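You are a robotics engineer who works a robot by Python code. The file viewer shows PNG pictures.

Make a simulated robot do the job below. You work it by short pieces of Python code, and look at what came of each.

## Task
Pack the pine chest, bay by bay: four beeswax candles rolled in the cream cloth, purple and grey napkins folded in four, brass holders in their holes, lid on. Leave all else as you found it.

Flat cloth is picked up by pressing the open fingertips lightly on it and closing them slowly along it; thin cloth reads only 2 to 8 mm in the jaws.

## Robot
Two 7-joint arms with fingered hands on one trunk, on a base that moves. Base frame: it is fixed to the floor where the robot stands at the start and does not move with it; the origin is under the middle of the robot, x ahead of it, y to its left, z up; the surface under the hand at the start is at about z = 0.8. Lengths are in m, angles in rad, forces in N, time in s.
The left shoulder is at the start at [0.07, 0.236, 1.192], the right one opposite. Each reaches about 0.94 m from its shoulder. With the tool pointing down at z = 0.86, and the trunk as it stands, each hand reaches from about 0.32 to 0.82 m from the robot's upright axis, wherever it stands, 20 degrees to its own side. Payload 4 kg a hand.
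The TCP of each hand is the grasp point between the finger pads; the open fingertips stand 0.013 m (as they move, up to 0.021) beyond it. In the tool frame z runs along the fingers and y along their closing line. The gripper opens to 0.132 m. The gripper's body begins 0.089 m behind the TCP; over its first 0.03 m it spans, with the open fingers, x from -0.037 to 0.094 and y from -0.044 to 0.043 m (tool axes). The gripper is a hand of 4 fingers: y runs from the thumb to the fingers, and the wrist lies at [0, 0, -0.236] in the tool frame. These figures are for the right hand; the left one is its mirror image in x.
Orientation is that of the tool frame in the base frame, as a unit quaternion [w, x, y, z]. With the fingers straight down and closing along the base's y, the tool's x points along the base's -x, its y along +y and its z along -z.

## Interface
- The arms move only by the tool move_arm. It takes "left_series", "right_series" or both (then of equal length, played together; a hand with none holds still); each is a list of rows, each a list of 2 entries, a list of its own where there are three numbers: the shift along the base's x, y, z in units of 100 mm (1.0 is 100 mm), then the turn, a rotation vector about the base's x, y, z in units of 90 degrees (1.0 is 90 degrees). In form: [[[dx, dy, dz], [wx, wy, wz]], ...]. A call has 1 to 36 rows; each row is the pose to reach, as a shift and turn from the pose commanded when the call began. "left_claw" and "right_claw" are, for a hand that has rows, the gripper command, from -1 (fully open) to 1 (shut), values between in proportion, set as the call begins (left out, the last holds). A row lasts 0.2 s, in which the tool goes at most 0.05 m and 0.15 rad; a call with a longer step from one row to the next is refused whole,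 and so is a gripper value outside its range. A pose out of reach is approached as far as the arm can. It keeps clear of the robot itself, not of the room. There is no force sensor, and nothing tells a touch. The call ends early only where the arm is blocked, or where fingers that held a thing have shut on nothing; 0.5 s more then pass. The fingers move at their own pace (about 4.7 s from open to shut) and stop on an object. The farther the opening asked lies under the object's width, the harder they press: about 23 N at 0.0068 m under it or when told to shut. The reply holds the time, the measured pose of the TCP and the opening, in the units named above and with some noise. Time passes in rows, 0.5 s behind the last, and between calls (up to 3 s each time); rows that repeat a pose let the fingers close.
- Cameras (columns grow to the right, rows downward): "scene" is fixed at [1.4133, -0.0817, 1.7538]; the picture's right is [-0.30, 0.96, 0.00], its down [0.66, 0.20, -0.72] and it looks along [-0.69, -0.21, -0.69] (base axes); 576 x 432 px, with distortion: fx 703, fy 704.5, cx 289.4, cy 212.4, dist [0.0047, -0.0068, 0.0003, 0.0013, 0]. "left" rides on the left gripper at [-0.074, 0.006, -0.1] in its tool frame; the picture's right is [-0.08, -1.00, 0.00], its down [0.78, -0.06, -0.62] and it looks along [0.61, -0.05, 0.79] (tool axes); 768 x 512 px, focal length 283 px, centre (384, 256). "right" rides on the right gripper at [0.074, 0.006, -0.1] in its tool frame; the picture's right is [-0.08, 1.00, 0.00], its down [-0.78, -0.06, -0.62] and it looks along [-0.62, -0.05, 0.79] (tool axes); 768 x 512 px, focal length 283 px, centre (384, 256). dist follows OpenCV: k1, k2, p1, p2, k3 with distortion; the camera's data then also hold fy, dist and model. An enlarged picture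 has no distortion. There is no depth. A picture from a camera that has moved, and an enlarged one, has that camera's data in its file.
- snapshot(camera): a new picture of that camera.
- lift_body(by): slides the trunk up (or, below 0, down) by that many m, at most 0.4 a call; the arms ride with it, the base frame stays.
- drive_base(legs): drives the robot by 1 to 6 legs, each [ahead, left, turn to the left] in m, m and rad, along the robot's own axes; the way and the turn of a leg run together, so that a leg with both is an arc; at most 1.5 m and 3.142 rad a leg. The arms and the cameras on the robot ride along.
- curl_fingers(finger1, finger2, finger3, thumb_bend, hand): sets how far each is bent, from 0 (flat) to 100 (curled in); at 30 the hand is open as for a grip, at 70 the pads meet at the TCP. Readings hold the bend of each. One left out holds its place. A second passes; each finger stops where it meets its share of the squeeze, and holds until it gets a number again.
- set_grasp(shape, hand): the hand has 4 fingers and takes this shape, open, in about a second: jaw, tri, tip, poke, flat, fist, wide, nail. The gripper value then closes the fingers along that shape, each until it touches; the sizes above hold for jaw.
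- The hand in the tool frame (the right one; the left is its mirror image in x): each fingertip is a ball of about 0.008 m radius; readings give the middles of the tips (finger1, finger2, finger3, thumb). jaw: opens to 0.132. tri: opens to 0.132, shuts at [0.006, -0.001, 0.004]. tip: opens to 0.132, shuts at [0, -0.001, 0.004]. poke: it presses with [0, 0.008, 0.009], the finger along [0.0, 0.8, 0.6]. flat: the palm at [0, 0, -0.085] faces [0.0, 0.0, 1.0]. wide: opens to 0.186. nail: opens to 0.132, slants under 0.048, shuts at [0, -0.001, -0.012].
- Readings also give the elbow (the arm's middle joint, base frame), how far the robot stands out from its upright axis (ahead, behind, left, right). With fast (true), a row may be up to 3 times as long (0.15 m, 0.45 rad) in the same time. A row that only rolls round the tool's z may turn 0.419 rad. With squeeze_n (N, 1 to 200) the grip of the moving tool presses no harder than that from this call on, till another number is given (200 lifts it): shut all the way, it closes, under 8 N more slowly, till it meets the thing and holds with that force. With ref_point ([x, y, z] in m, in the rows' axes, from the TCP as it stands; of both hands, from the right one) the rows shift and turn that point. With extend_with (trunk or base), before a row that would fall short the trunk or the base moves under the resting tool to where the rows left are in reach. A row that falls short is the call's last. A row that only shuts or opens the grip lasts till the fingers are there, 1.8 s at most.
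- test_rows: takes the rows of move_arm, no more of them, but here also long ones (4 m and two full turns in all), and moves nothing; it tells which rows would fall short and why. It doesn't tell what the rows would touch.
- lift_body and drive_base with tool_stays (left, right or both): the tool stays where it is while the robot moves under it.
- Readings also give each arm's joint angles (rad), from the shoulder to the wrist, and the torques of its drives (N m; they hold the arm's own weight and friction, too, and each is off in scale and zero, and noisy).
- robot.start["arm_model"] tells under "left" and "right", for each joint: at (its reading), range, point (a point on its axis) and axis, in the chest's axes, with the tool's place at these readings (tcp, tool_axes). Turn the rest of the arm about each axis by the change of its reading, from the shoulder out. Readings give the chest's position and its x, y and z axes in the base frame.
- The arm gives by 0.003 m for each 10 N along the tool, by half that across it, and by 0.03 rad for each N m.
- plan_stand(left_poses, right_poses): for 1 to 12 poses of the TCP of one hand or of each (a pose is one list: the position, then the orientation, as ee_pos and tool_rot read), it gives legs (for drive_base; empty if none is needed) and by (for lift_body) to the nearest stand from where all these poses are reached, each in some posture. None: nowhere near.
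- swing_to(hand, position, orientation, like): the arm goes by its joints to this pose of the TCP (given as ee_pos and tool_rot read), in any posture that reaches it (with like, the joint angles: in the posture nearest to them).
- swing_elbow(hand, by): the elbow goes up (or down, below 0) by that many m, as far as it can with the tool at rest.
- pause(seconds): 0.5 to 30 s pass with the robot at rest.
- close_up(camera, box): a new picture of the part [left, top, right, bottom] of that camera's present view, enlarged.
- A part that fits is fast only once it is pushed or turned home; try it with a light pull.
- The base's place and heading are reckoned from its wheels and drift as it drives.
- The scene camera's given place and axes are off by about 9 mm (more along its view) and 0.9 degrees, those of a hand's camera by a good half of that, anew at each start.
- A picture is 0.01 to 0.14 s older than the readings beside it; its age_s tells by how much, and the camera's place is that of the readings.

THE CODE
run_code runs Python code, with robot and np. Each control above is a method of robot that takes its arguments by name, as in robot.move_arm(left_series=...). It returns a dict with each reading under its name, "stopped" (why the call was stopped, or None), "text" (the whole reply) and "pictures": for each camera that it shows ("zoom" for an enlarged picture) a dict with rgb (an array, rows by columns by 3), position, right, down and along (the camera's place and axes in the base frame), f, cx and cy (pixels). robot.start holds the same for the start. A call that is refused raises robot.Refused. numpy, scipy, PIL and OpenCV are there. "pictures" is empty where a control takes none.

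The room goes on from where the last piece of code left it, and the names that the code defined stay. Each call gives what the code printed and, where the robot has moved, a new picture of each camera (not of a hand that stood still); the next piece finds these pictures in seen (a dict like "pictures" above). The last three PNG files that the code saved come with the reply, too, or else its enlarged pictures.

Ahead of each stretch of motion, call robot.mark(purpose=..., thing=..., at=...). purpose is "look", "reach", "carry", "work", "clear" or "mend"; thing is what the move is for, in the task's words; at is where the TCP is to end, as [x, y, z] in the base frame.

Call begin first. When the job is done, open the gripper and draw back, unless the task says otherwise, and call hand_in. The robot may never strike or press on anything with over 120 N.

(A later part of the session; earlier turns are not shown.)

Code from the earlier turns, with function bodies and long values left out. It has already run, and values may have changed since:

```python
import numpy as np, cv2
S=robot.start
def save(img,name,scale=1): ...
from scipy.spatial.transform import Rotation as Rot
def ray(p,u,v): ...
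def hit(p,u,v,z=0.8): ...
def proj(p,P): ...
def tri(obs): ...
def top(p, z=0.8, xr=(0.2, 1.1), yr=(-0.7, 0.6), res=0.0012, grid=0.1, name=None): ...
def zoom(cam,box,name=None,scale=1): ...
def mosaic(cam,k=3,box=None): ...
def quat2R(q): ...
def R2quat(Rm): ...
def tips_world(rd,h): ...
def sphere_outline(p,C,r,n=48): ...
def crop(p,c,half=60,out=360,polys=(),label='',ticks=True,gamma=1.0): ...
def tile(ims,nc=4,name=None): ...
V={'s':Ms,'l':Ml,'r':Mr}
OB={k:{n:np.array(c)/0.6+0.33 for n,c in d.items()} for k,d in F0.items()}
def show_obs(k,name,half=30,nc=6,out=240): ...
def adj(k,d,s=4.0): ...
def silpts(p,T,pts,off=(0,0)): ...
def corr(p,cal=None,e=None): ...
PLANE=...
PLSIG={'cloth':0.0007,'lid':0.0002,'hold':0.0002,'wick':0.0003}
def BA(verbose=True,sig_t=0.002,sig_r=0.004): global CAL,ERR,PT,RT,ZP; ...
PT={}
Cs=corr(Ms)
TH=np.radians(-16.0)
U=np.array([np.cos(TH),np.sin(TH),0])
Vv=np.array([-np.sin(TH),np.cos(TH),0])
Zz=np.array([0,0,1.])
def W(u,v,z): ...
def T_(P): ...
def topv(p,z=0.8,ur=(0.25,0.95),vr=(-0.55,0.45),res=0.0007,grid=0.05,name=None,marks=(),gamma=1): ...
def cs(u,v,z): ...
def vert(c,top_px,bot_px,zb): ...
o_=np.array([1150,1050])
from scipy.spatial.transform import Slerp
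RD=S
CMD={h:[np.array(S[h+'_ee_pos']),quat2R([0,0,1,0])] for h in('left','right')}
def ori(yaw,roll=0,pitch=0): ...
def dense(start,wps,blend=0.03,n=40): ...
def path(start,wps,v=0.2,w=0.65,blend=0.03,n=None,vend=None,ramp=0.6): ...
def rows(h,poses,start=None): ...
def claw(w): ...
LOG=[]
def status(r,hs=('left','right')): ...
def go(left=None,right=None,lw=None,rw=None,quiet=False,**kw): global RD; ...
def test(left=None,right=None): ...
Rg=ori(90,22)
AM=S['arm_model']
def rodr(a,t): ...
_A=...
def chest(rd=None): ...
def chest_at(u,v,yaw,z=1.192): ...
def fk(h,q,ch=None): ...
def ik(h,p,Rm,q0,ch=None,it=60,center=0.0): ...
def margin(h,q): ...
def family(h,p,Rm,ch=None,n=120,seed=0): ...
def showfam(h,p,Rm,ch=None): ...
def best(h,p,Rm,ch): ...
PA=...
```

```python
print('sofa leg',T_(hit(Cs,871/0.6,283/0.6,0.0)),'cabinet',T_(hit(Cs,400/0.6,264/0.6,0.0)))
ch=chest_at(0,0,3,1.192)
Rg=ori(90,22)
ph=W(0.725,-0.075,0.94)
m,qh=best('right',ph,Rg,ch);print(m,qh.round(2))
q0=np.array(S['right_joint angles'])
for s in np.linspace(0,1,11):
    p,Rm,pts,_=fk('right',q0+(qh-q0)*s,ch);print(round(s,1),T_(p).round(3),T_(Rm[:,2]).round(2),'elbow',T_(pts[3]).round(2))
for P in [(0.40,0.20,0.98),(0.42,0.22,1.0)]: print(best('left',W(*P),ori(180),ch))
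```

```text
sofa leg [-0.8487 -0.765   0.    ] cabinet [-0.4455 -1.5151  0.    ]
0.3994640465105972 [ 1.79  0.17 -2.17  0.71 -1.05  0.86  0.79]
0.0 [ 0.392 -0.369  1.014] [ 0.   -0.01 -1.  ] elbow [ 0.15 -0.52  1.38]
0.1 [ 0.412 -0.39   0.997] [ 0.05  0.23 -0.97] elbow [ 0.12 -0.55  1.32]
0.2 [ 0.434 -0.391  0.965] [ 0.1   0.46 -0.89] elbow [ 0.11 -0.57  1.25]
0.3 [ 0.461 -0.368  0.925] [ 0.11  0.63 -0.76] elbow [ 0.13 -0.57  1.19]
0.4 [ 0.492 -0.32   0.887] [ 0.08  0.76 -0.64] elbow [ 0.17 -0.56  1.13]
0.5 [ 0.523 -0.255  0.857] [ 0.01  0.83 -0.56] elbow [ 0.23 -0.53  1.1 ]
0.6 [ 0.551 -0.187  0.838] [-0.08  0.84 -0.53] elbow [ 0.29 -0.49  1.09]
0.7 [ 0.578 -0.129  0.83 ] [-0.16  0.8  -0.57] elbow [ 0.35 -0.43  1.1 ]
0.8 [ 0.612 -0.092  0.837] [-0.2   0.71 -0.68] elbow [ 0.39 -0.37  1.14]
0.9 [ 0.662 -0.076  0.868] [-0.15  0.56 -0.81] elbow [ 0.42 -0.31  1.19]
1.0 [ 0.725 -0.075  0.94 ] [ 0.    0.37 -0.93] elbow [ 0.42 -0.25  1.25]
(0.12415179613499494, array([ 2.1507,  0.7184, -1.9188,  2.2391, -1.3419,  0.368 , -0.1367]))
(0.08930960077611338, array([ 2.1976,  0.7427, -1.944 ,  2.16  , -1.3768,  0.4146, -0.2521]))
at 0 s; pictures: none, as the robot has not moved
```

```python
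def sync(r):
    global RD
    RD=r;LOG.append(r)
    for h in CMD: CMD[h]=[np.array(r[h+'_ee_pos']),quat2R(r[h+'_tool_rot'])]
for P in [(0.66,-0.10,0.98),(0.68,-0.09,0.97),(0.70,-0.09,0.96)]:
  for q in family('right',W(*P),Rg,ch,n=60):
    if q[0]>1.5 and q[2]<0:
        zz=[fk('right',q0+(q-q0)*s,ch)[0][2] for s in np.linspace(0,1,21)];print(P,q.round(2),round(margin('right',q),2),round(min(zz),3))
robot.mark(purpose='reach',thing='first beeswax candle',at=W(0.73,-0.05,0.82).tolist())
r=robot.drive_base(legs=[[0,0,float(np.radians(-13))]]);sync(r);print(r['text'])
```

```text
(0.66, -0.1, 0.98) [ 1.71  0.48 -1.55  1.09 -1.45  0.37  0.72] 0.02 0.915
(0.66, -0.1, 0.98) [ 1.91  0.48 -1.98  1.22 -1.12  0.63  0.92] 0.34 0.917
(0.66, -0.1, 0.98) [ 2.05  0.43 -2.27  1.3  -0.81  0.76  1.12] 0.29 0.921
(0.66, -0.1, 0.98) [ 2.17  0.35 -2.54  1.36 -0.45  0.84  1.35] 0.02 0.918
(0.68, -0.09, 0.97) [ 1.69  0.39 -1.58  0.93 -1.45  0.39  0.64] 0.02 0.896
(0.68, -0.09, 0.97) [ 1.88  0.39 -2.01  1.09 -1.11  0.67  0.88] 0.36 0.899
(0.68, -0.09, 0.97) [ 2.11  0.3  -2.55  1.25 -0.43  0.88  1.35] 0.02 0.899
(0.7, -0.09, 0.96) [ 1.69  0.29 -1.64  0.72 -1.45  0.44  0.53] 0.02 0.872
(0.7, -0.09, 0.96) [ 1.86  0.32 -2.07  0.95 -1.08  0.75  0.83] 0.38 0.876
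(0.7, -0.09, 0.96) [ 2.04  0.26 -2.55  1.14 -0.44  0.92  1.33] 0.02 0.877
time_s: 1.3
left_ee_pos: [0.4761, -0.0927, 0.9701]
left_tool_rot: [-0.001, 0.113, 0.994, 0.005]
left_width: 0.132
left_shape: jaw
left_bend: [30.0, 30.0, 30.0, 30.0]
left_fingertips: [[-0.0237, 0.0747, 0.0046], [0.0004, 0.0738, 0.0052], [0.0232, 0.0745, 0.0042], [0.0006, -0.0759, 0.0041]]
left_joint angles: [2.089, 0.201, -1.937, 1.782, -1.222, 0.443, -1.58]
left_joint torques: [20.02, 0.51, 7.3, -3.41, 0.06, -0.06, 0.11]
left_elbow: [0.4289, 0.185, 1.3539]
right_ee_pos: [0.2814, -0.4659, 1.0104]
right_tool_rot: [-0.004, 0.114, 0.993, -0.003]
right_width: 0.132
right_shape: jaw
right_bend: [30.0, 30.0, 30.0, 30.0]
right_fingertips: [[0.0232, 0.0735, 0.0056], [-0.0004, 0.0742, 0.0043], [-0.0223, 0.0745, 0.0044], [-0.0004, -0.0748, 0.0035]]
right_joint angles: [-0.126, 2.14, 0.243, 2.255, -1.262, 0.482, 0.869]
right_joint torques: [9.55, 11.79, 6.71, -3.52, -0.14, -0.07, -0.05]
right_elbow: [0.004, -0.5381, 1.3809]
trunk travel left (down, up): [-0.672, 0.268]
robot x, y, heading: [-0.0036, -0.0007, -0.226]
stands out: [0.59, 0.29, 0.34, 0.61]
chest position: [0.0037, -0.0017, 1.1921]
chest axes: [[0.9747, -0.2236, -0.0033], [0.2236, 0.9747, 0.0007], [0.0031, -0.0014, 1.0]]
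at 1 s; pictures: scene, right, left
```

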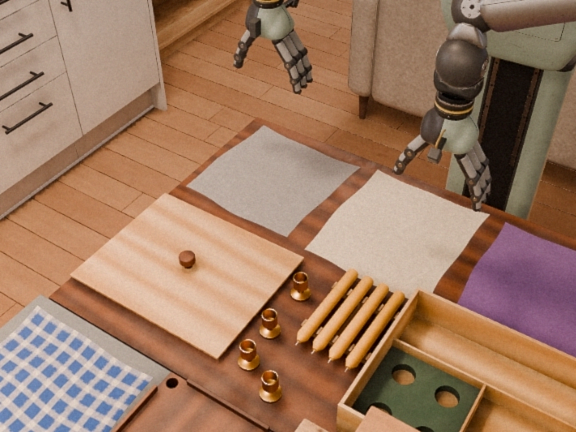

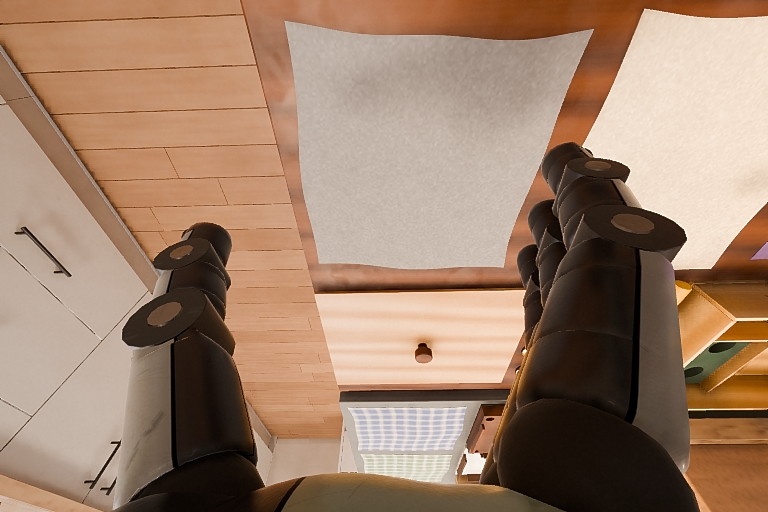

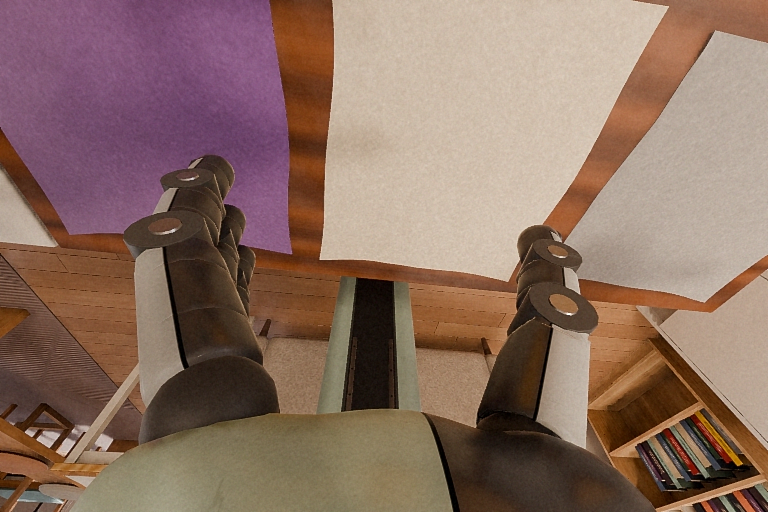

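```python
def grab(name,cam,k=3,box=None):
    m=mosaic(cam,k,box)
    if cam!='scene':
        m['tool']=(np.array(RD[cam+'_ee_pos']),quat2R(RD[cam+'_tool_rot']));m['tips']=np.array(RD[cam+'_fingertips']);m['q']=RD[cam+'_joint angles']
    m['rd']={k:v for k,v in RD.items() if k!='pictures'}
    V[name]=m;OB.setdefault(name,{});return m
grab('l1','left');grab('r1','right')
pl=path(CMD['left'],[(W(0.45,0.20,0.95),ori(180))])
test(left=pl)
robot.mark(purpose='reach',thing='cream cloth',at=W(0.45,0.20,0.95).tolist())
go(left=pl,lw=0.07)
robot.mark(purpose='reach',thing='first beeswax candle',at=W(0.73,-0.05,0.82).tolist())
try:
    r=robot.swing_to(hand='right',position=W(0.66,-0.10,0.98).tolist(),orientation=R2quat(Rg),like=[1.95,0.47,-2.05,1.24,-1.05,0.66,0.96]);keepL=CMD['left'];sync(r);CMD['left']=keepL;CMD['right']=[W(0.66,-0.10,0.98),Rg];status(r)
except robot.Refused as e: print('refused',e)
```

```text
every row is in reach
left fingertips at the last pose, as now bent (base frame): [[0.422, 0.111, 0.946], [0.415, 0.089, 0.946], [0.409, 0.067, 0.946], [0.559, 0.048, 0.947]]
left uvz [0.4489 0.1998 0.9509] err mm [-1.1 -0.2  0.9] deg [ 0.1  0.1 -0.1] w 0.0712 bend [49.0, 49.0, 49.0, 48.0] q [ 2.12  0.65 -2.03  2.09 -1.26  0.32 -0.24]
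t 5.4 stopped None base [-0.0036, -0.0008, -0.226] chest z 1.1916
left uvz [0.449  0.2003 0.9509] err mm [-1.   0.3  0.9] deg [-0.   0.2 -0.2] w 0.0712 bend [49.0, 49.0, 49.0, 48.0] q [ 2.12  0.65 -2.03  2.09 -1.26  0.32 -0.24]
right uvz [ 0.6602 -0.1     0.9794] err mm [ 0.2  0.  -0.6] deg [-0.   0.4  0.1] w 0.132 bend [30.0, 30.0, 30.0, 30.0] q [ 1.96  0.49 -2.05  1.28 -1.05  0.66  0.98]
t 11.1 stopped None base [-0.0036, -0.0008, -0.226] chest z 1.1915
at 11 s; pictures: scene, right, left, 065_zoom.png, 066_zoom.png, 067_zoom.png
```

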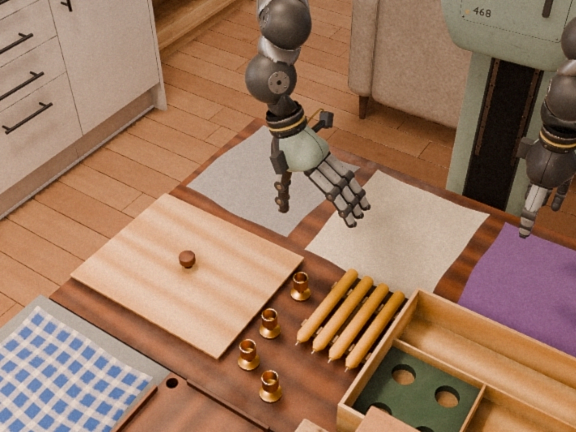

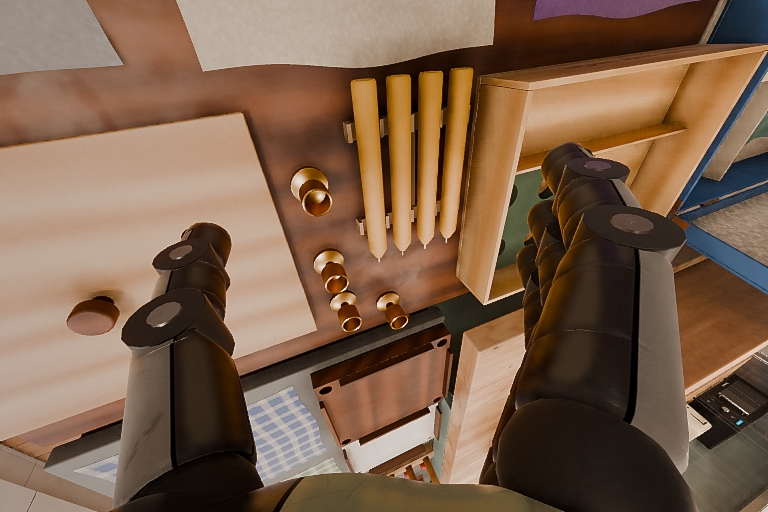

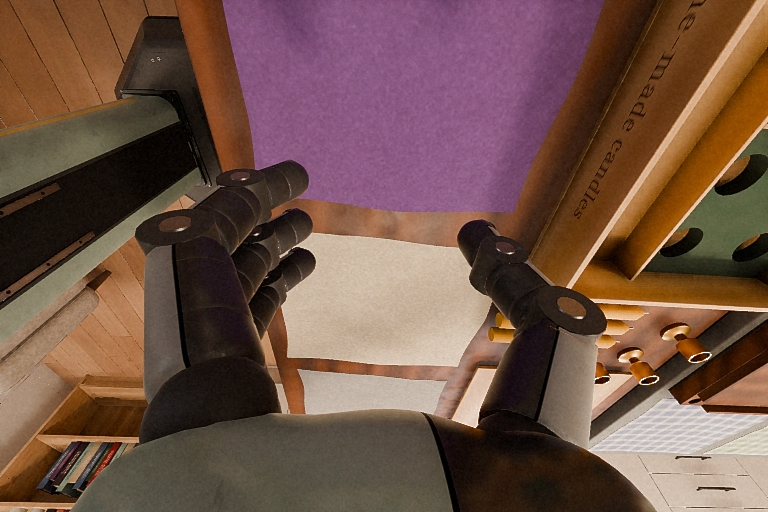

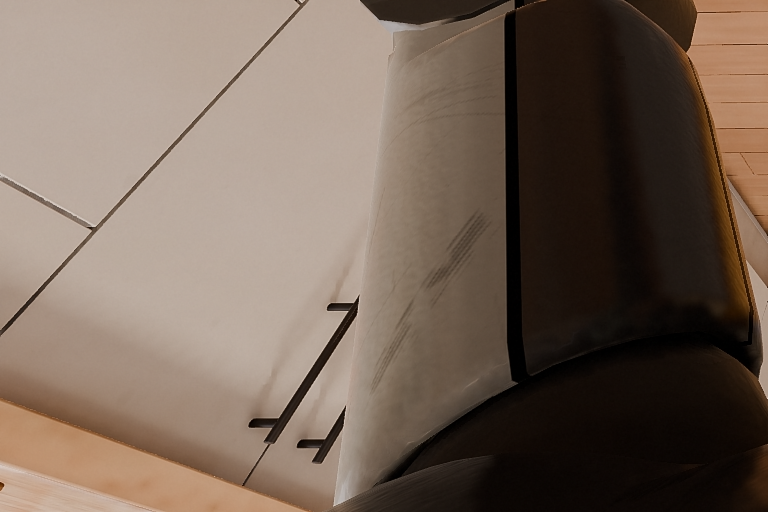

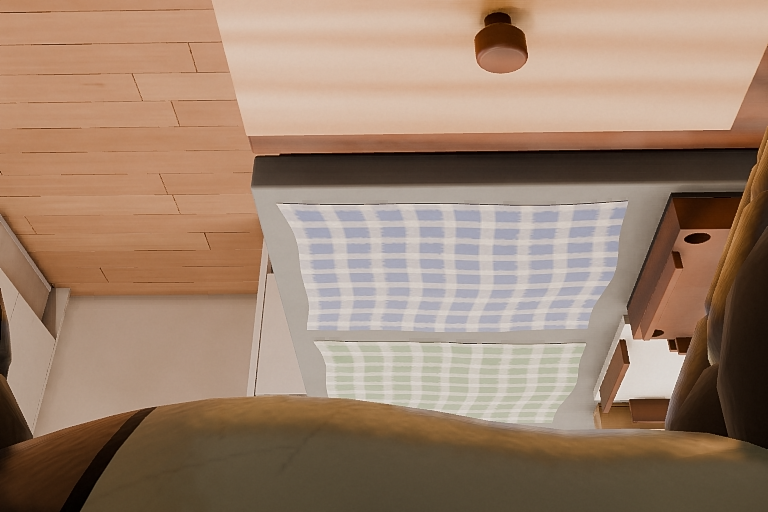

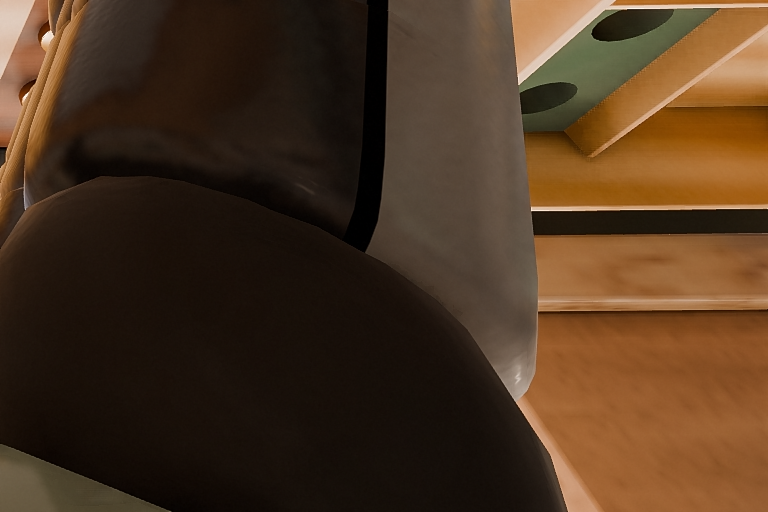

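```python
grab('r2','right');grab('l2','left');grab('s2','scene',4,[200,100,576,260])
def C(k): return corr(V[k],e=ERR.get(k))
def guess(k,names,name,half=40,nc=6):
    c=C(k);H,Wd=V[k]['rgb'].shape[:2];ims=[];G[k]={}
    for n in names:
        px=proj(c,PT[n])
        if np.isfinite(px).all() and 0<px[0]<Wd and 0<px[1]<H:
            G[k][n]=px;ims.append(crop(V[k],px,half,240,[[px]],k+' '+n,gamma=0.8))
    GS[k]=240/(2*half)
    if name: tile(ims,nc,name)
    return ims
def accept(k,d):
    for n,o in d.items(): OB[k][n]=G[k][n]+np.array(o)/GS[k]
G={};GS={}
PT.update(chFR=W(0.8956,0.079,0.870),chNR=W(0.632,0.079,0.870),chNRb=W(0.632,0.079,0.80),chFRb=W(0.8956,0.079,0.80),chNL=W(0.632,0.413,0.87),chNRi=W(0.6375,0.0845,0.870),cFL=W(0.605,0.09,0.8014),pFR=W(0.59,0.135,0.8014))
OB['s'].update(chFR=o_+(201,566),chNR=o_+(517,97),chFRb=o_+(194,668),chNRi=o_+(524,109))
ims=guess('r2',['cFR','gFL','cFL','pFR','lidNL','lidFL','knob','h1','h2','h3','h4','w1','w2','w3','w4','chk','hole','chFR','chNR','chNRb','chFRb','chNL','chNRi'],'a.png')
ims=guess('l2',['cFR','gFL','cFL','pFR','cNR','gNL','h3','h4','lidNL','chNR','chNRb','chNRi'],None)+guess('l1',['cNL','cNR','cFR','pNR','pNL','gFL','gNR','tNR'],None)+guess('r1',['gNL','gNR','gFR','gFL','cNR','lidNR','lidFR','knob','chk','cFL'],None)
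tile(ims,6,'b.png')
```

```text
at 11 s; pictures: a.png, b.png
```

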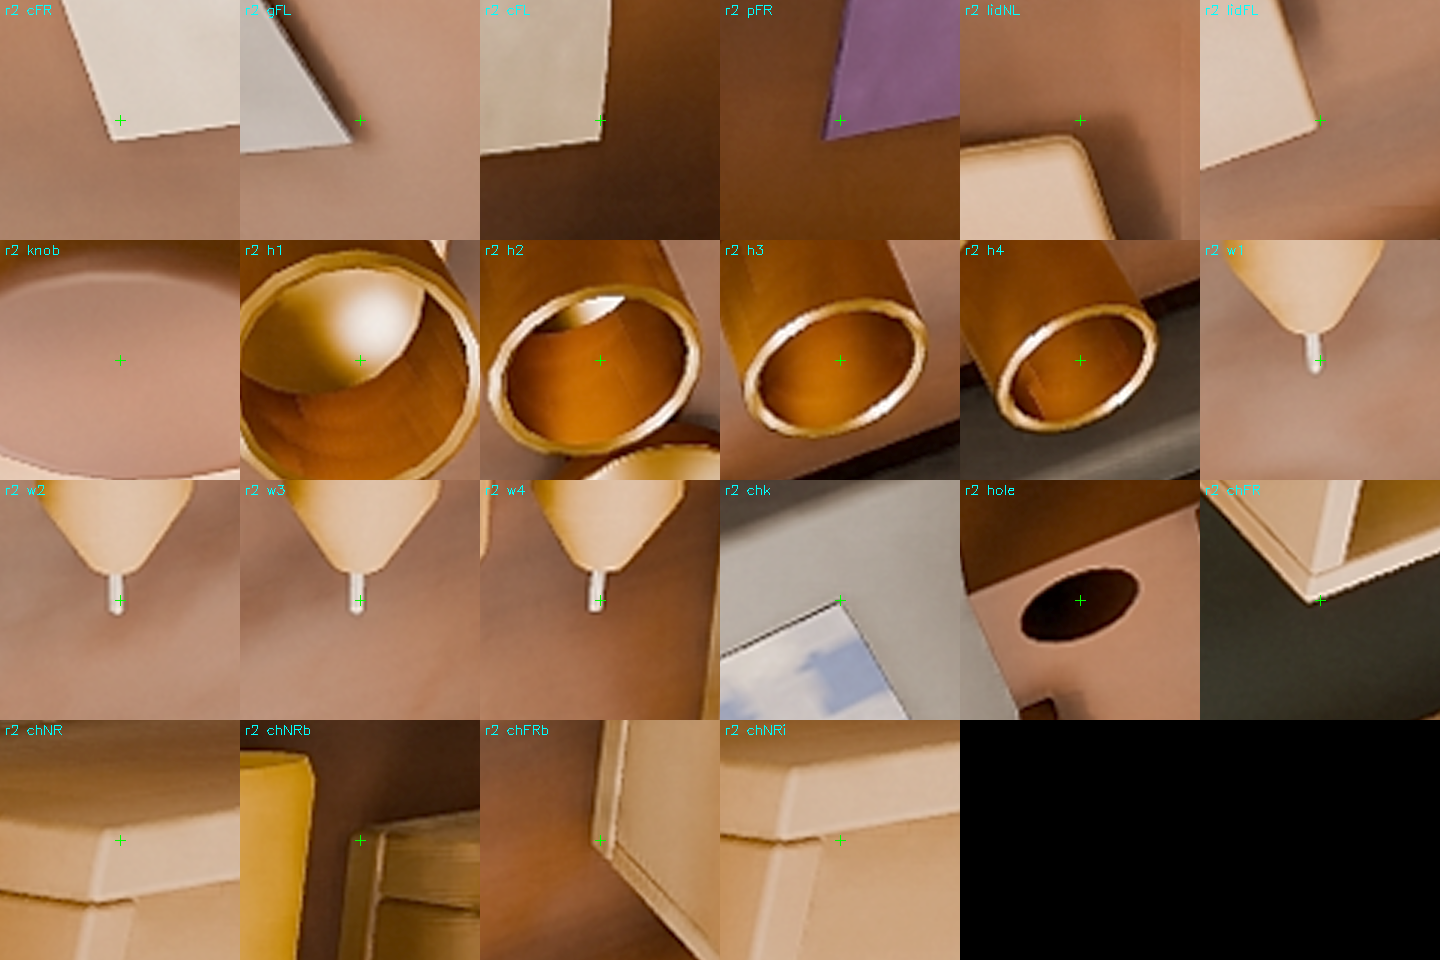

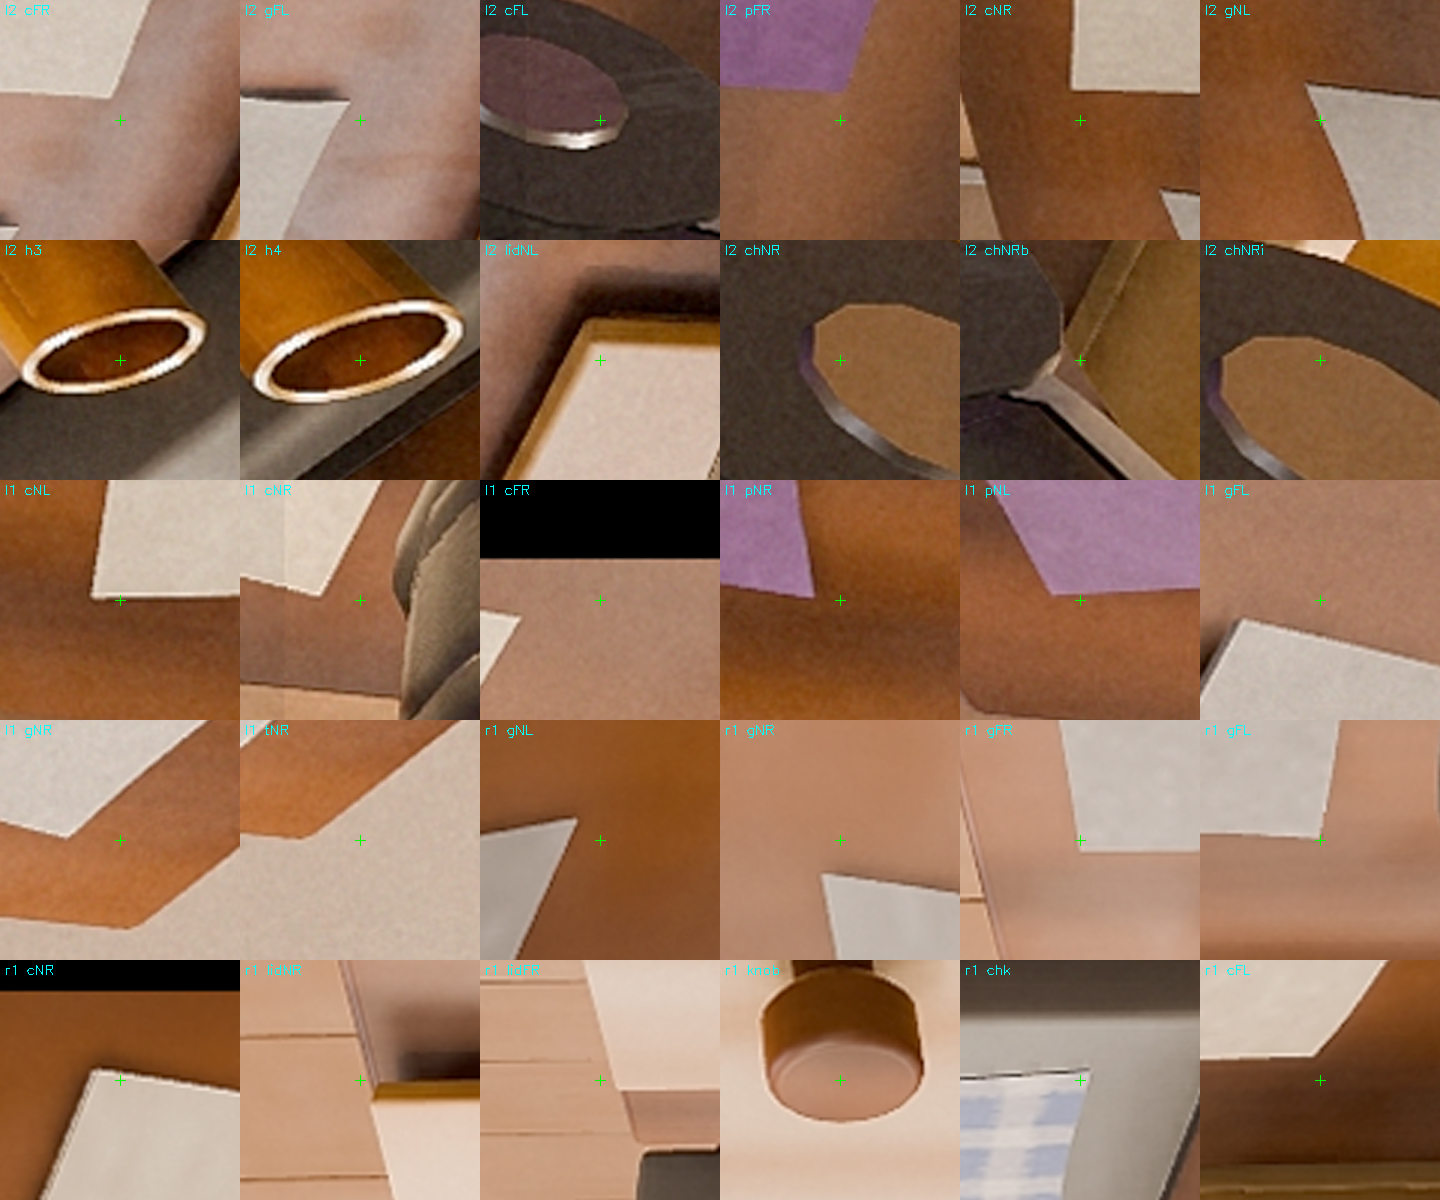

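```python
accept('r2',dict(cFR=(-7,21),gFL=(-8,23),cFL=(1,20),pFR=(-17,21),lidNL=(-2,18),lidFL=(-2,8),h1=(-5,12),h2=(-5,10),h3=(-4,8),h4=(-2,8),w1=(-6,10),w2=(-4,10),w3=(-3,10),w4=(-5,8),chk=(0,1),hole=(0,5),chFR=(-12,4),chNR=(-22,-13),chNRb=(-10,-10),chFRb=(-7,2),chNRi=(-17,-4)))
accept('l2',dict(cFR=(-9,-22),gFL=(-10,-20),pFR=(4,-28),cNR=(-9,-30),gNL=(-14,-36),h3=(-6,-9),h4=(-1,-9),lidNL=(-12,-21)))
accept('l1',dict(cNL=(-28,-1),cNR=(-39,-4),cFR=(-79,18),pNR=(-25,-2),pNL=(-28,-6),gFL=(-77,19),gNR=(-52,-3),tNR=(-54,-1)))
accept('r1',dict(gNL=(-23,-22),gNR=(-19,33),gFR=(1,11),gFL=(-1,-2),cNR=(-27,-10),lidNR=(13,20),lidFR=(22,10),knob=(3,0),chk=(10,-8),cFL=(-7,-25)))
PLANE['cloth']+=['cFL','pFR'];PLANE['rim']=['chFR','chNR','chNRi'];PLSIG['rim']=0.0003;PLANE['table']=['chNRb','chFRb','tNR'];PLSIG['table']=0.0005
PLANE['cloth'].remove('gFL')
EXTRA=[lambda pt,zp,err:(err['l']-err['l1'])/np.array([.002,.002,.0003,.002,.002,.004]),lambda pt,zp,err:(err['r']-err['r1'])/np.array([.002,.002,.0003,.002,.002,.004])]
BA()
for n in PT: print(n,T_(PT[n]))
p=V['l2'];cc=corr(p);t,Rt=p['tool']
pl=[sphere_outline(cc,t+Rt@x,0.0085) for x in p['tips']]
save(crop(p,(1130,800),760,1400,pl,gamma=0.6)[200:1100],'a.png')
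print(p['tips'])
```

```text
cost 45.40340221913455 rt 0.008984820859378842
scene [  3.4   5.7 -17.8] [0.49 0.1  0.39]
left [-1.1  5.1 -7.4] [0.06 0.21 0.25]
right [2.9 4.  4.2] [-0.15  0.08 -0.19]
 err l [ 0.8 -1.6  1.7] [-0.   -0.08  0.31]
 err r [-0.7  2.  -1.6] [ 0.35 -0.06 -0.2 ]
 err l1 [-0.  -2.9  1.7] [-0.06 -0.08  0.2 ]
 err r1 [-1.2  0.9 -1.5] [ 0.31 -0.13 -0.33]
 err r2 [-0.2  2.4 -0.9] [-0.15  0.03  0.03]
 err l2 [ 0.8 -1.5  0.7] [-0.15  0.22  0.16]
{'cloth': (np.float64(0.7997), np.float64(0.0013)), 'lid': (np.float64(0.8104), np.float64(0.0013)), 'hold': (np.float64(0.8442), np.float64(0.0013)), 'wick': (np.float64(0.8167), np.float64(0.0013)), 'rim': (np.float64(0.8681), np.float64(0.0013)), 'table': (np.float64(0.7982), np.float64(0.0015))}
('l', 'sil', array([-0.9, -0.3, -0.1,  0.1,  0. ]))
('l', 'sil', array([-0.5,  0.1,  0.4,  0.1, -0.5]))
('l', 'sil', array([-0.4, -0.1, -0.1, -0.4]))
('l', 'sil', array([0.1, 0.1, 0.1, 0. , 0.2, 0.7, 1. ]))
('r', 'sil', array([-0. ,  0.4,  0.6,  0.3, -0.1]))
('r', 'sil', array([-0.2,  0.1, -0.2, -0.7, -1.1]))
('r', 'sil', array([-0.4, -0.1, -0.2, -0.3]))
('r', 'sil', array([1.1, 0.6, 0.2, 0.2, 0.3, 0.3]))
('l', 'stip', array([ 0.6, -2.3]))
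('l', 'stip', array([0.6, 0.4]))
('r', 'stip', array([-0.1,  0.9]))
('r', 'stip', array([ 1. , -2.9]))
cFL [0.6062 0.0933 0.7993]
cFR [ 0.6025 -0.1594  0.7994]
cNL [0.323  0.1008 0.7998]
cNR [ 0.319  -0.1518  0.8003]
chFR [0.8956 0.0797 0.8683]
chFRb [0.8957 0.0803 0.7983]
chNR [0.6304 0.0794 0.8679]
chNRb [0.6304 0.0802 0.7982]
chNRi [0.6364 0.0851 0.8683]
chk [ 0.9831 -0.2016  0.8182]
gFL [ 0.5944 -0.2037  0.801 ]
gFR [ 0.5813 -0.4645  0.7995]
gNL [ 0.3309 -0.1868  0.7995]
gNR [ 0.3179 -0.4484  0.8   ]
h1 [ 0.7007 -0.1058  0.8441]
h2 [ 0.7977 -0.1062  0.8441]
h3 [ 0.868  -0.1002  0.8441]
h4 [ 0.8973 -0.0378  0.8442]
hole [ 0.986  -0.157   0.8436]
knob [ 0.762  -0.3106  0.8376]
lidFL [ 0.8955 -0.1426  0.8104]
lidFR [ 0.8955 -0.4775  0.8104]
lidNL [ 0.63   -0.1423  0.8104]
lidNR [ 0.63   -0.4777  0.8104]
pFR [0.5911 0.1362 0.7995]
pNL [0.322  0.396  0.7997]
pNR [0.3273 0.1346 0.7997]
tNR [ 0.2979 -0.4808  0.7981]
w1 [ 0.8087 -0.0479  0.8167]
w2 [ 0.809  -0.0168  0.8167]
w3 [0.8094 0.0144 0.8167]
w4 [0.81   0.0456 0.8167]
[[-0.0227  0.0413  0.0054]
 [-0.0001  0.0419  0.0065]
 [ 0.0229  0.0418  0.005 ]
 [-0.0003 -0.0443  0.0041]]
at 11 s; pictures: a.png
```

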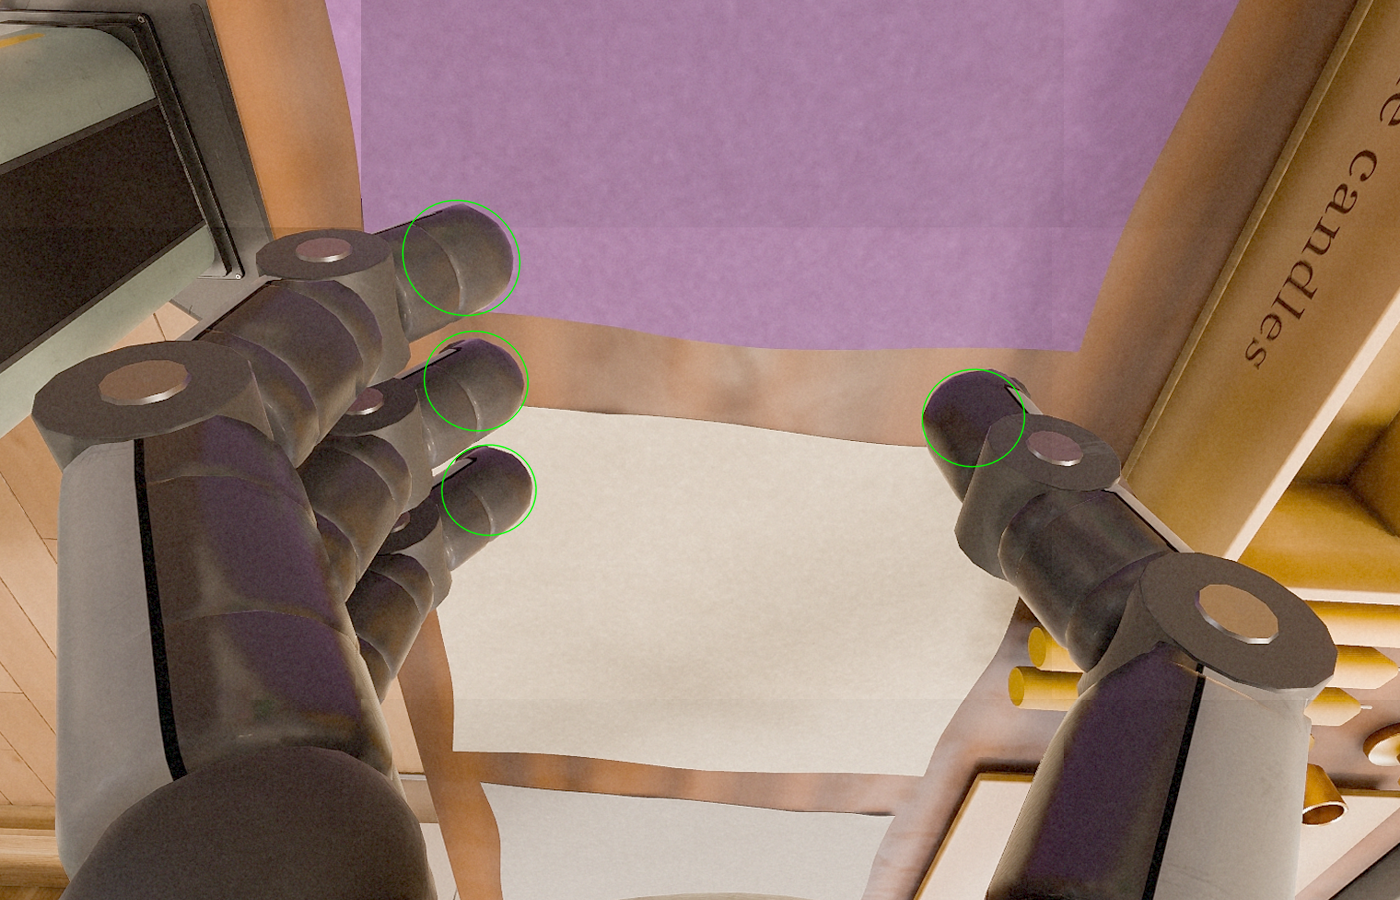

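```python
def toolpt(p,px,xplane):
    cc=corr(p);t,Rt=p['tool'];o,d=ray(cc,*px);o=Rt.T@(o-t);d=Rt.T@d
    return o+d*(xplane-o[0])/d[0]
f_=lambda x,y:(x*1520/1400+1130-760,(y+200)*1520/1400+800-760)
print('f1 PIP',toolpt(V['l2'],f_(143,381),-0.034),'DIP',toolpt(V['l2'],f_(323,249),-0.033),'th PIP',toolpt(V['l2'],f_(1240,610),-0.011),'DIP',toolpt(V['l2'],f_(1056,447),-0.010))
def candle_pose(u,v,z,w=0.030,roll=22,yaw=89.2,dv=0.0158,dz=0.0105):
    Rm=ori(yaw,roll)
    tip=W(u,v+dv,z+dz)
    return tip-Rm@np.array([0,w/2+0.0065,0.0055]),Rm
pg,Rg=candle_pose(0.733,-0.0469-0.002,0.8167+0.001)
print(T_(pg),'thumb',T_(pg+Rg@[0,-0.024,0.004]))
pr=path(CMD['right'],[(pg+W(0,-0.008,0.075),Rg),(pg+W(0,-0.003,0.035),Rg)],v=0.09,n=19)
test(right=pr)
robot.mark(purpose='reach',thing='first beeswax candle',at=pg.tolist())
go(right=pr,rw=0.030)
grab('r3','right',3,[128,0,640,342]);save(V['r3']['rgb'],'a.png')
print(RD['right_fingertips'])
```

```text
f1 PIP [-0.034   0.0536 -0.0502] DIP [-0.033   0.0509 -0.0178] th PIP [-0.011  -0.0584 -0.0492] DIP [-0.01   -0.0484 -0.0174]
[ 0.7327 -0.0551  0.8252] thumb [ 0.7324 -0.0758  0.8125]
every row is in reach
right fingertips at the last pose, as now bent (base frame): [[0.687, -0.184, 0.883], [0.709, -0.19, 0.883], [0.731, -0.197, 0.883], [0.669, -0.323, 0.828]]
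right uvz [ 0.7326 -0.0578  0.8598] err mm [-0.1  0.3 -0.4] deg [-0.2 -0.  -0.1] w 0.0312 bend [61.0, 61.0, 61.0, 60.0] q [ 1.68  0.15 -2.18  0.71 -0.9   0.78  0.88]
t 18.2 stopped None base [-0.0036, -0.0007, -0.226] chest z 1.1915
[[0.0226, 0.0228, 0.0054], [-0.0005, 0.0229, 0.0053], [-0.0228, 0.0227, 0.0043], [0.0001, -0.0243, 0.0025]]
at 18 s; pictures: scene, right, a.png
```

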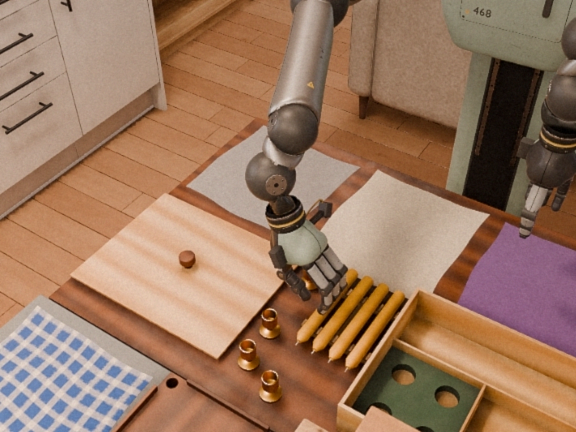

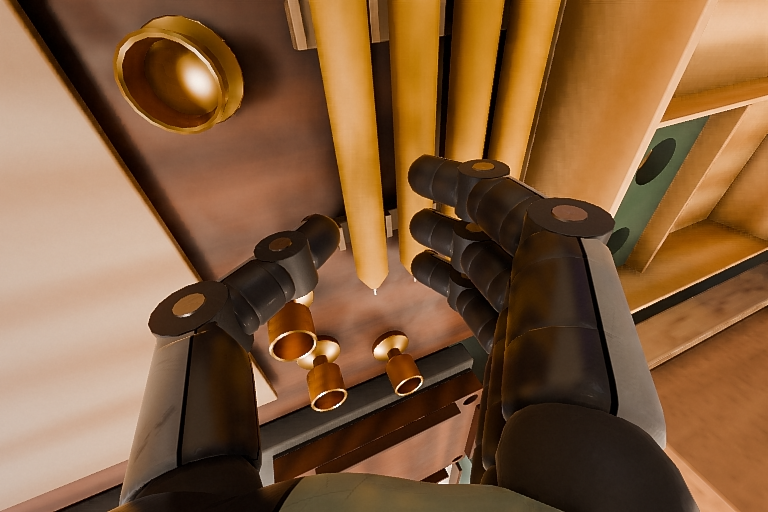

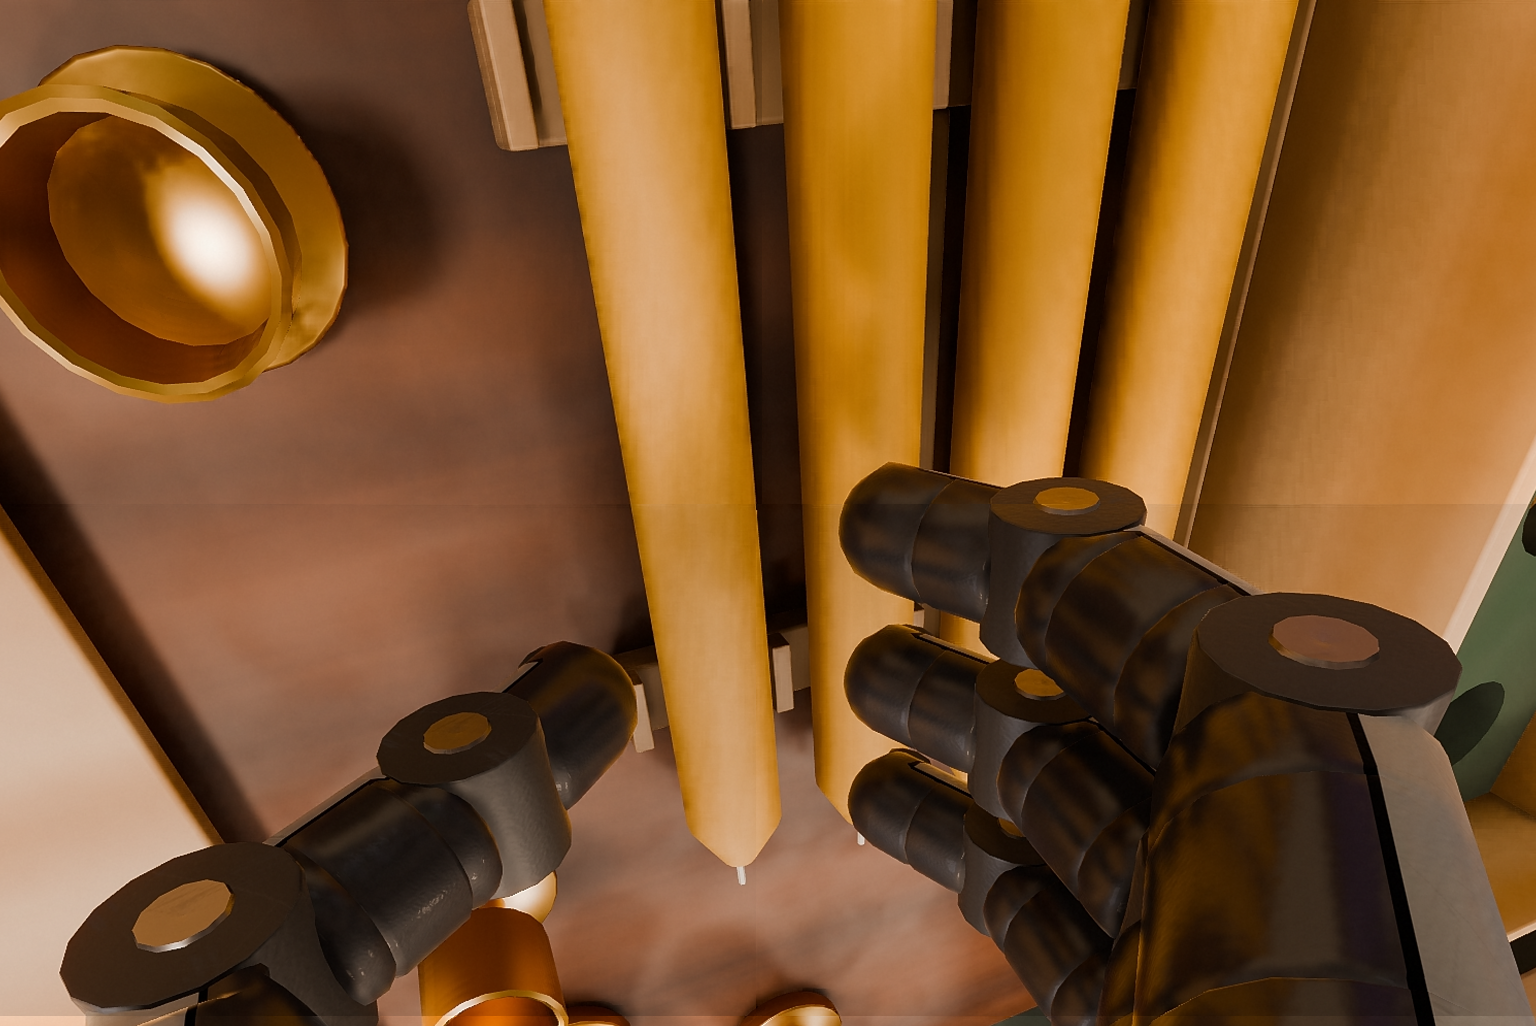

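```python
def cyl_from_edges(c,e1,e2,r=0.0105,z=None):
    ns=[]
    for e in(e1,e2):
        o,a=ray(c,*e[0]);_,b=ray(c,*e[1]);n=np.cross(a,b);ns.append(n/np.linalg.norm(n))
    m=sum(ray(c,*px)[1] for e in(e1,e2) for px in e)
    ns=[n*np.sign(n@m) for n in ns]
    ax=np.cross(*ns);ax/=np.linalg.norm(ax)
    X=np.linalg.solve(np.array([ns[0],ns[1],ax]),[r,r,0])
    return o+X,ax
c3=corr(V['r3'])
E=[(((546,0),(688,830)),((716,0),(781,818))),(((781,0),(816,780)),((938,0),(921,460))),(((978,0),(951,470)),((1130,0),(1063,470))),(((1153,0),(1081,470)),((1297,0),(1176,530)))]
for e in E:
    X,ax=cyl_from_edges(c3,*e);X=T_(X);ax=T_(ax);print(X+ax*(0.68-X[0])/ax[0],X+ax*(0.733-X[0])/ax[0],ax/ax[0])
p=V['r3'];t,Rt=p['tool']
print('f1 PIP',toolpt(p,(1325,639),0.034),'DIP',toolpt(p,(1066,499),0.033),'th PIP',toolpt(p,(183,912),0.011),'DIP',toolpt(p,(457,731),0.010))
print('w1',T_(tri([(c3,742,882),(corr(V['r2']),*OB['r2']['w1'])])[0]),T_(hit(c3,742,882,0.8175)))
print('h1 rim',T_(hit(c3,130,243,0.845)))
pl=[sphere_outline(c3,t+Rt@x,0.008) for x in p['tips']]
save(crop(p,(750,650),330,1000,pl,gamma=0.6),'a.png')
print(T_(tips_world(RD,'right')))
```

```text
[ 0.68   -0.0486  0.8163] [ 0.733  -0.0496  0.8164] [ 1.     -0.0195  0.0004]
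[ 0.68   -0.0174  0.8173] [ 0.733  -0.0189  0.8186] [ 1.     -0.0294  0.0257]
[0.68   0.0134 0.8178] [0.733  0.0136 0.8165] [ 1.      0.0034 -0.0251]
[0.68   0.0477 0.8147] [0.733  0.0459 0.8159] [ 1.     -0.0342  0.0232]
f1 PIP [ 0.034   0.0463 -0.0449] DIP [ 0.033   0.0366 -0.0128] th PIP [ 0.011  -0.0518 -0.0441] DIP [ 0.01   -0.0341 -0.0149]
w1 [ 0.8064 -0.0516  0.8209] [ 0.8095 -0.0513  0.8175]
h1 rim [ 0.6704 -0.108   0.845 ]
[[ 0.7104 -0.0343  0.8632]
 [ 0.7335 -0.0346  0.8634]
 [ 0.7558 -0.0355  0.8643]
 [ 0.7322 -0.0794  0.8485]]
at 18 s; pictures: a.png
```

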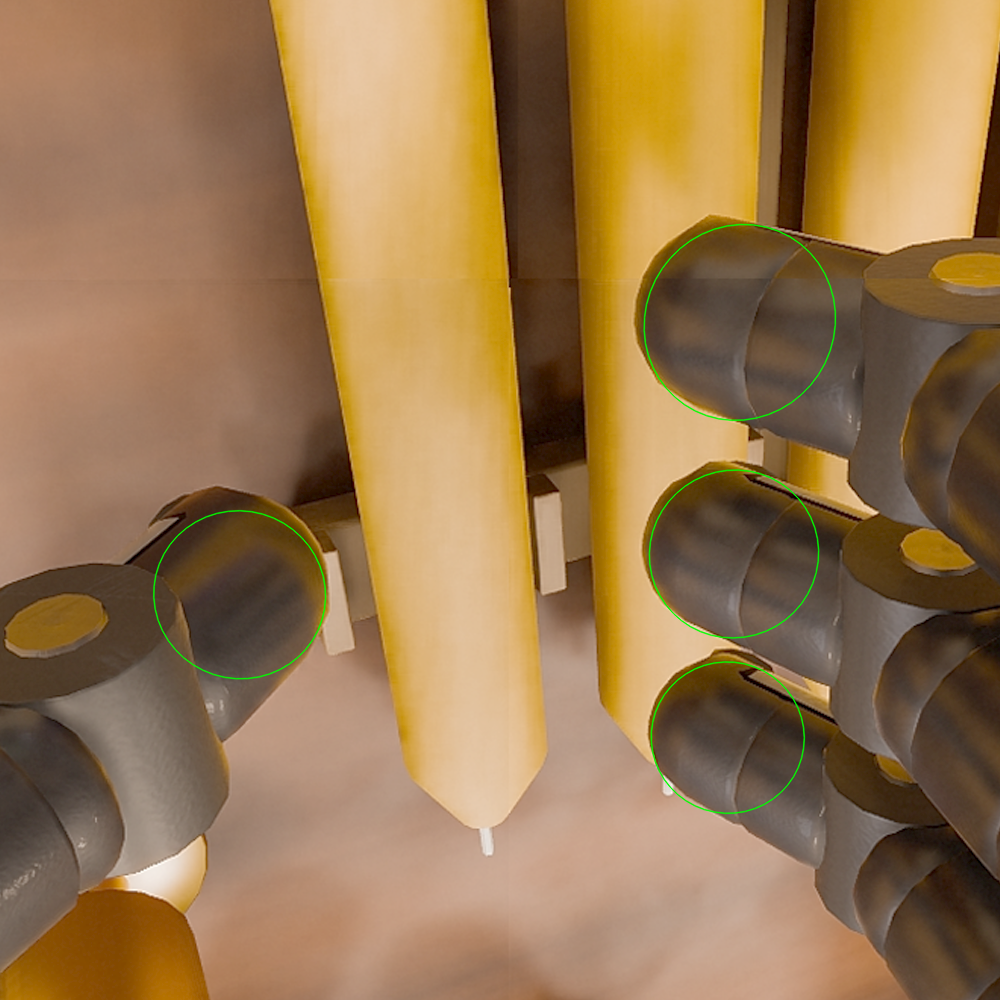

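```python
grab('s3','scene',4,[200,200,400,400])
cc=corr(V['s3'])
def circ(P,r,n=40): t=np.linspace(0,2*np.pi,n);return np.asarray(P)+r*np.stack([np.cos(t),np.sin(t),0*t],1)
pl=[proj(cc,circ(PT[h]*[1,1,0]+[0,0,z],r)) for h in('h1','h2','h3','h4') for z,r in((0.8442,0.013),(0.803,0.017))]
save(crop(V['s3'],(400,400),400,1200,pl,gamma=0.8),'a.png')
for h in ('h1','h2','h3','h4'): print(h,proj(c3,PT[h]))
print(T_(c3['position']),T_(c3['along']))
```

```text
h1 [293.4295 537.7588]
h2 [ 513.2771 1025.0074]
h3 [ 617.112  1188.3843]
h4 [ 853.112 1146.186]
[ 0.6645 -0.086   0.955 ] [ 0.6196  0.2401 -0.7474]
at 18 s; pictures: a.png
```

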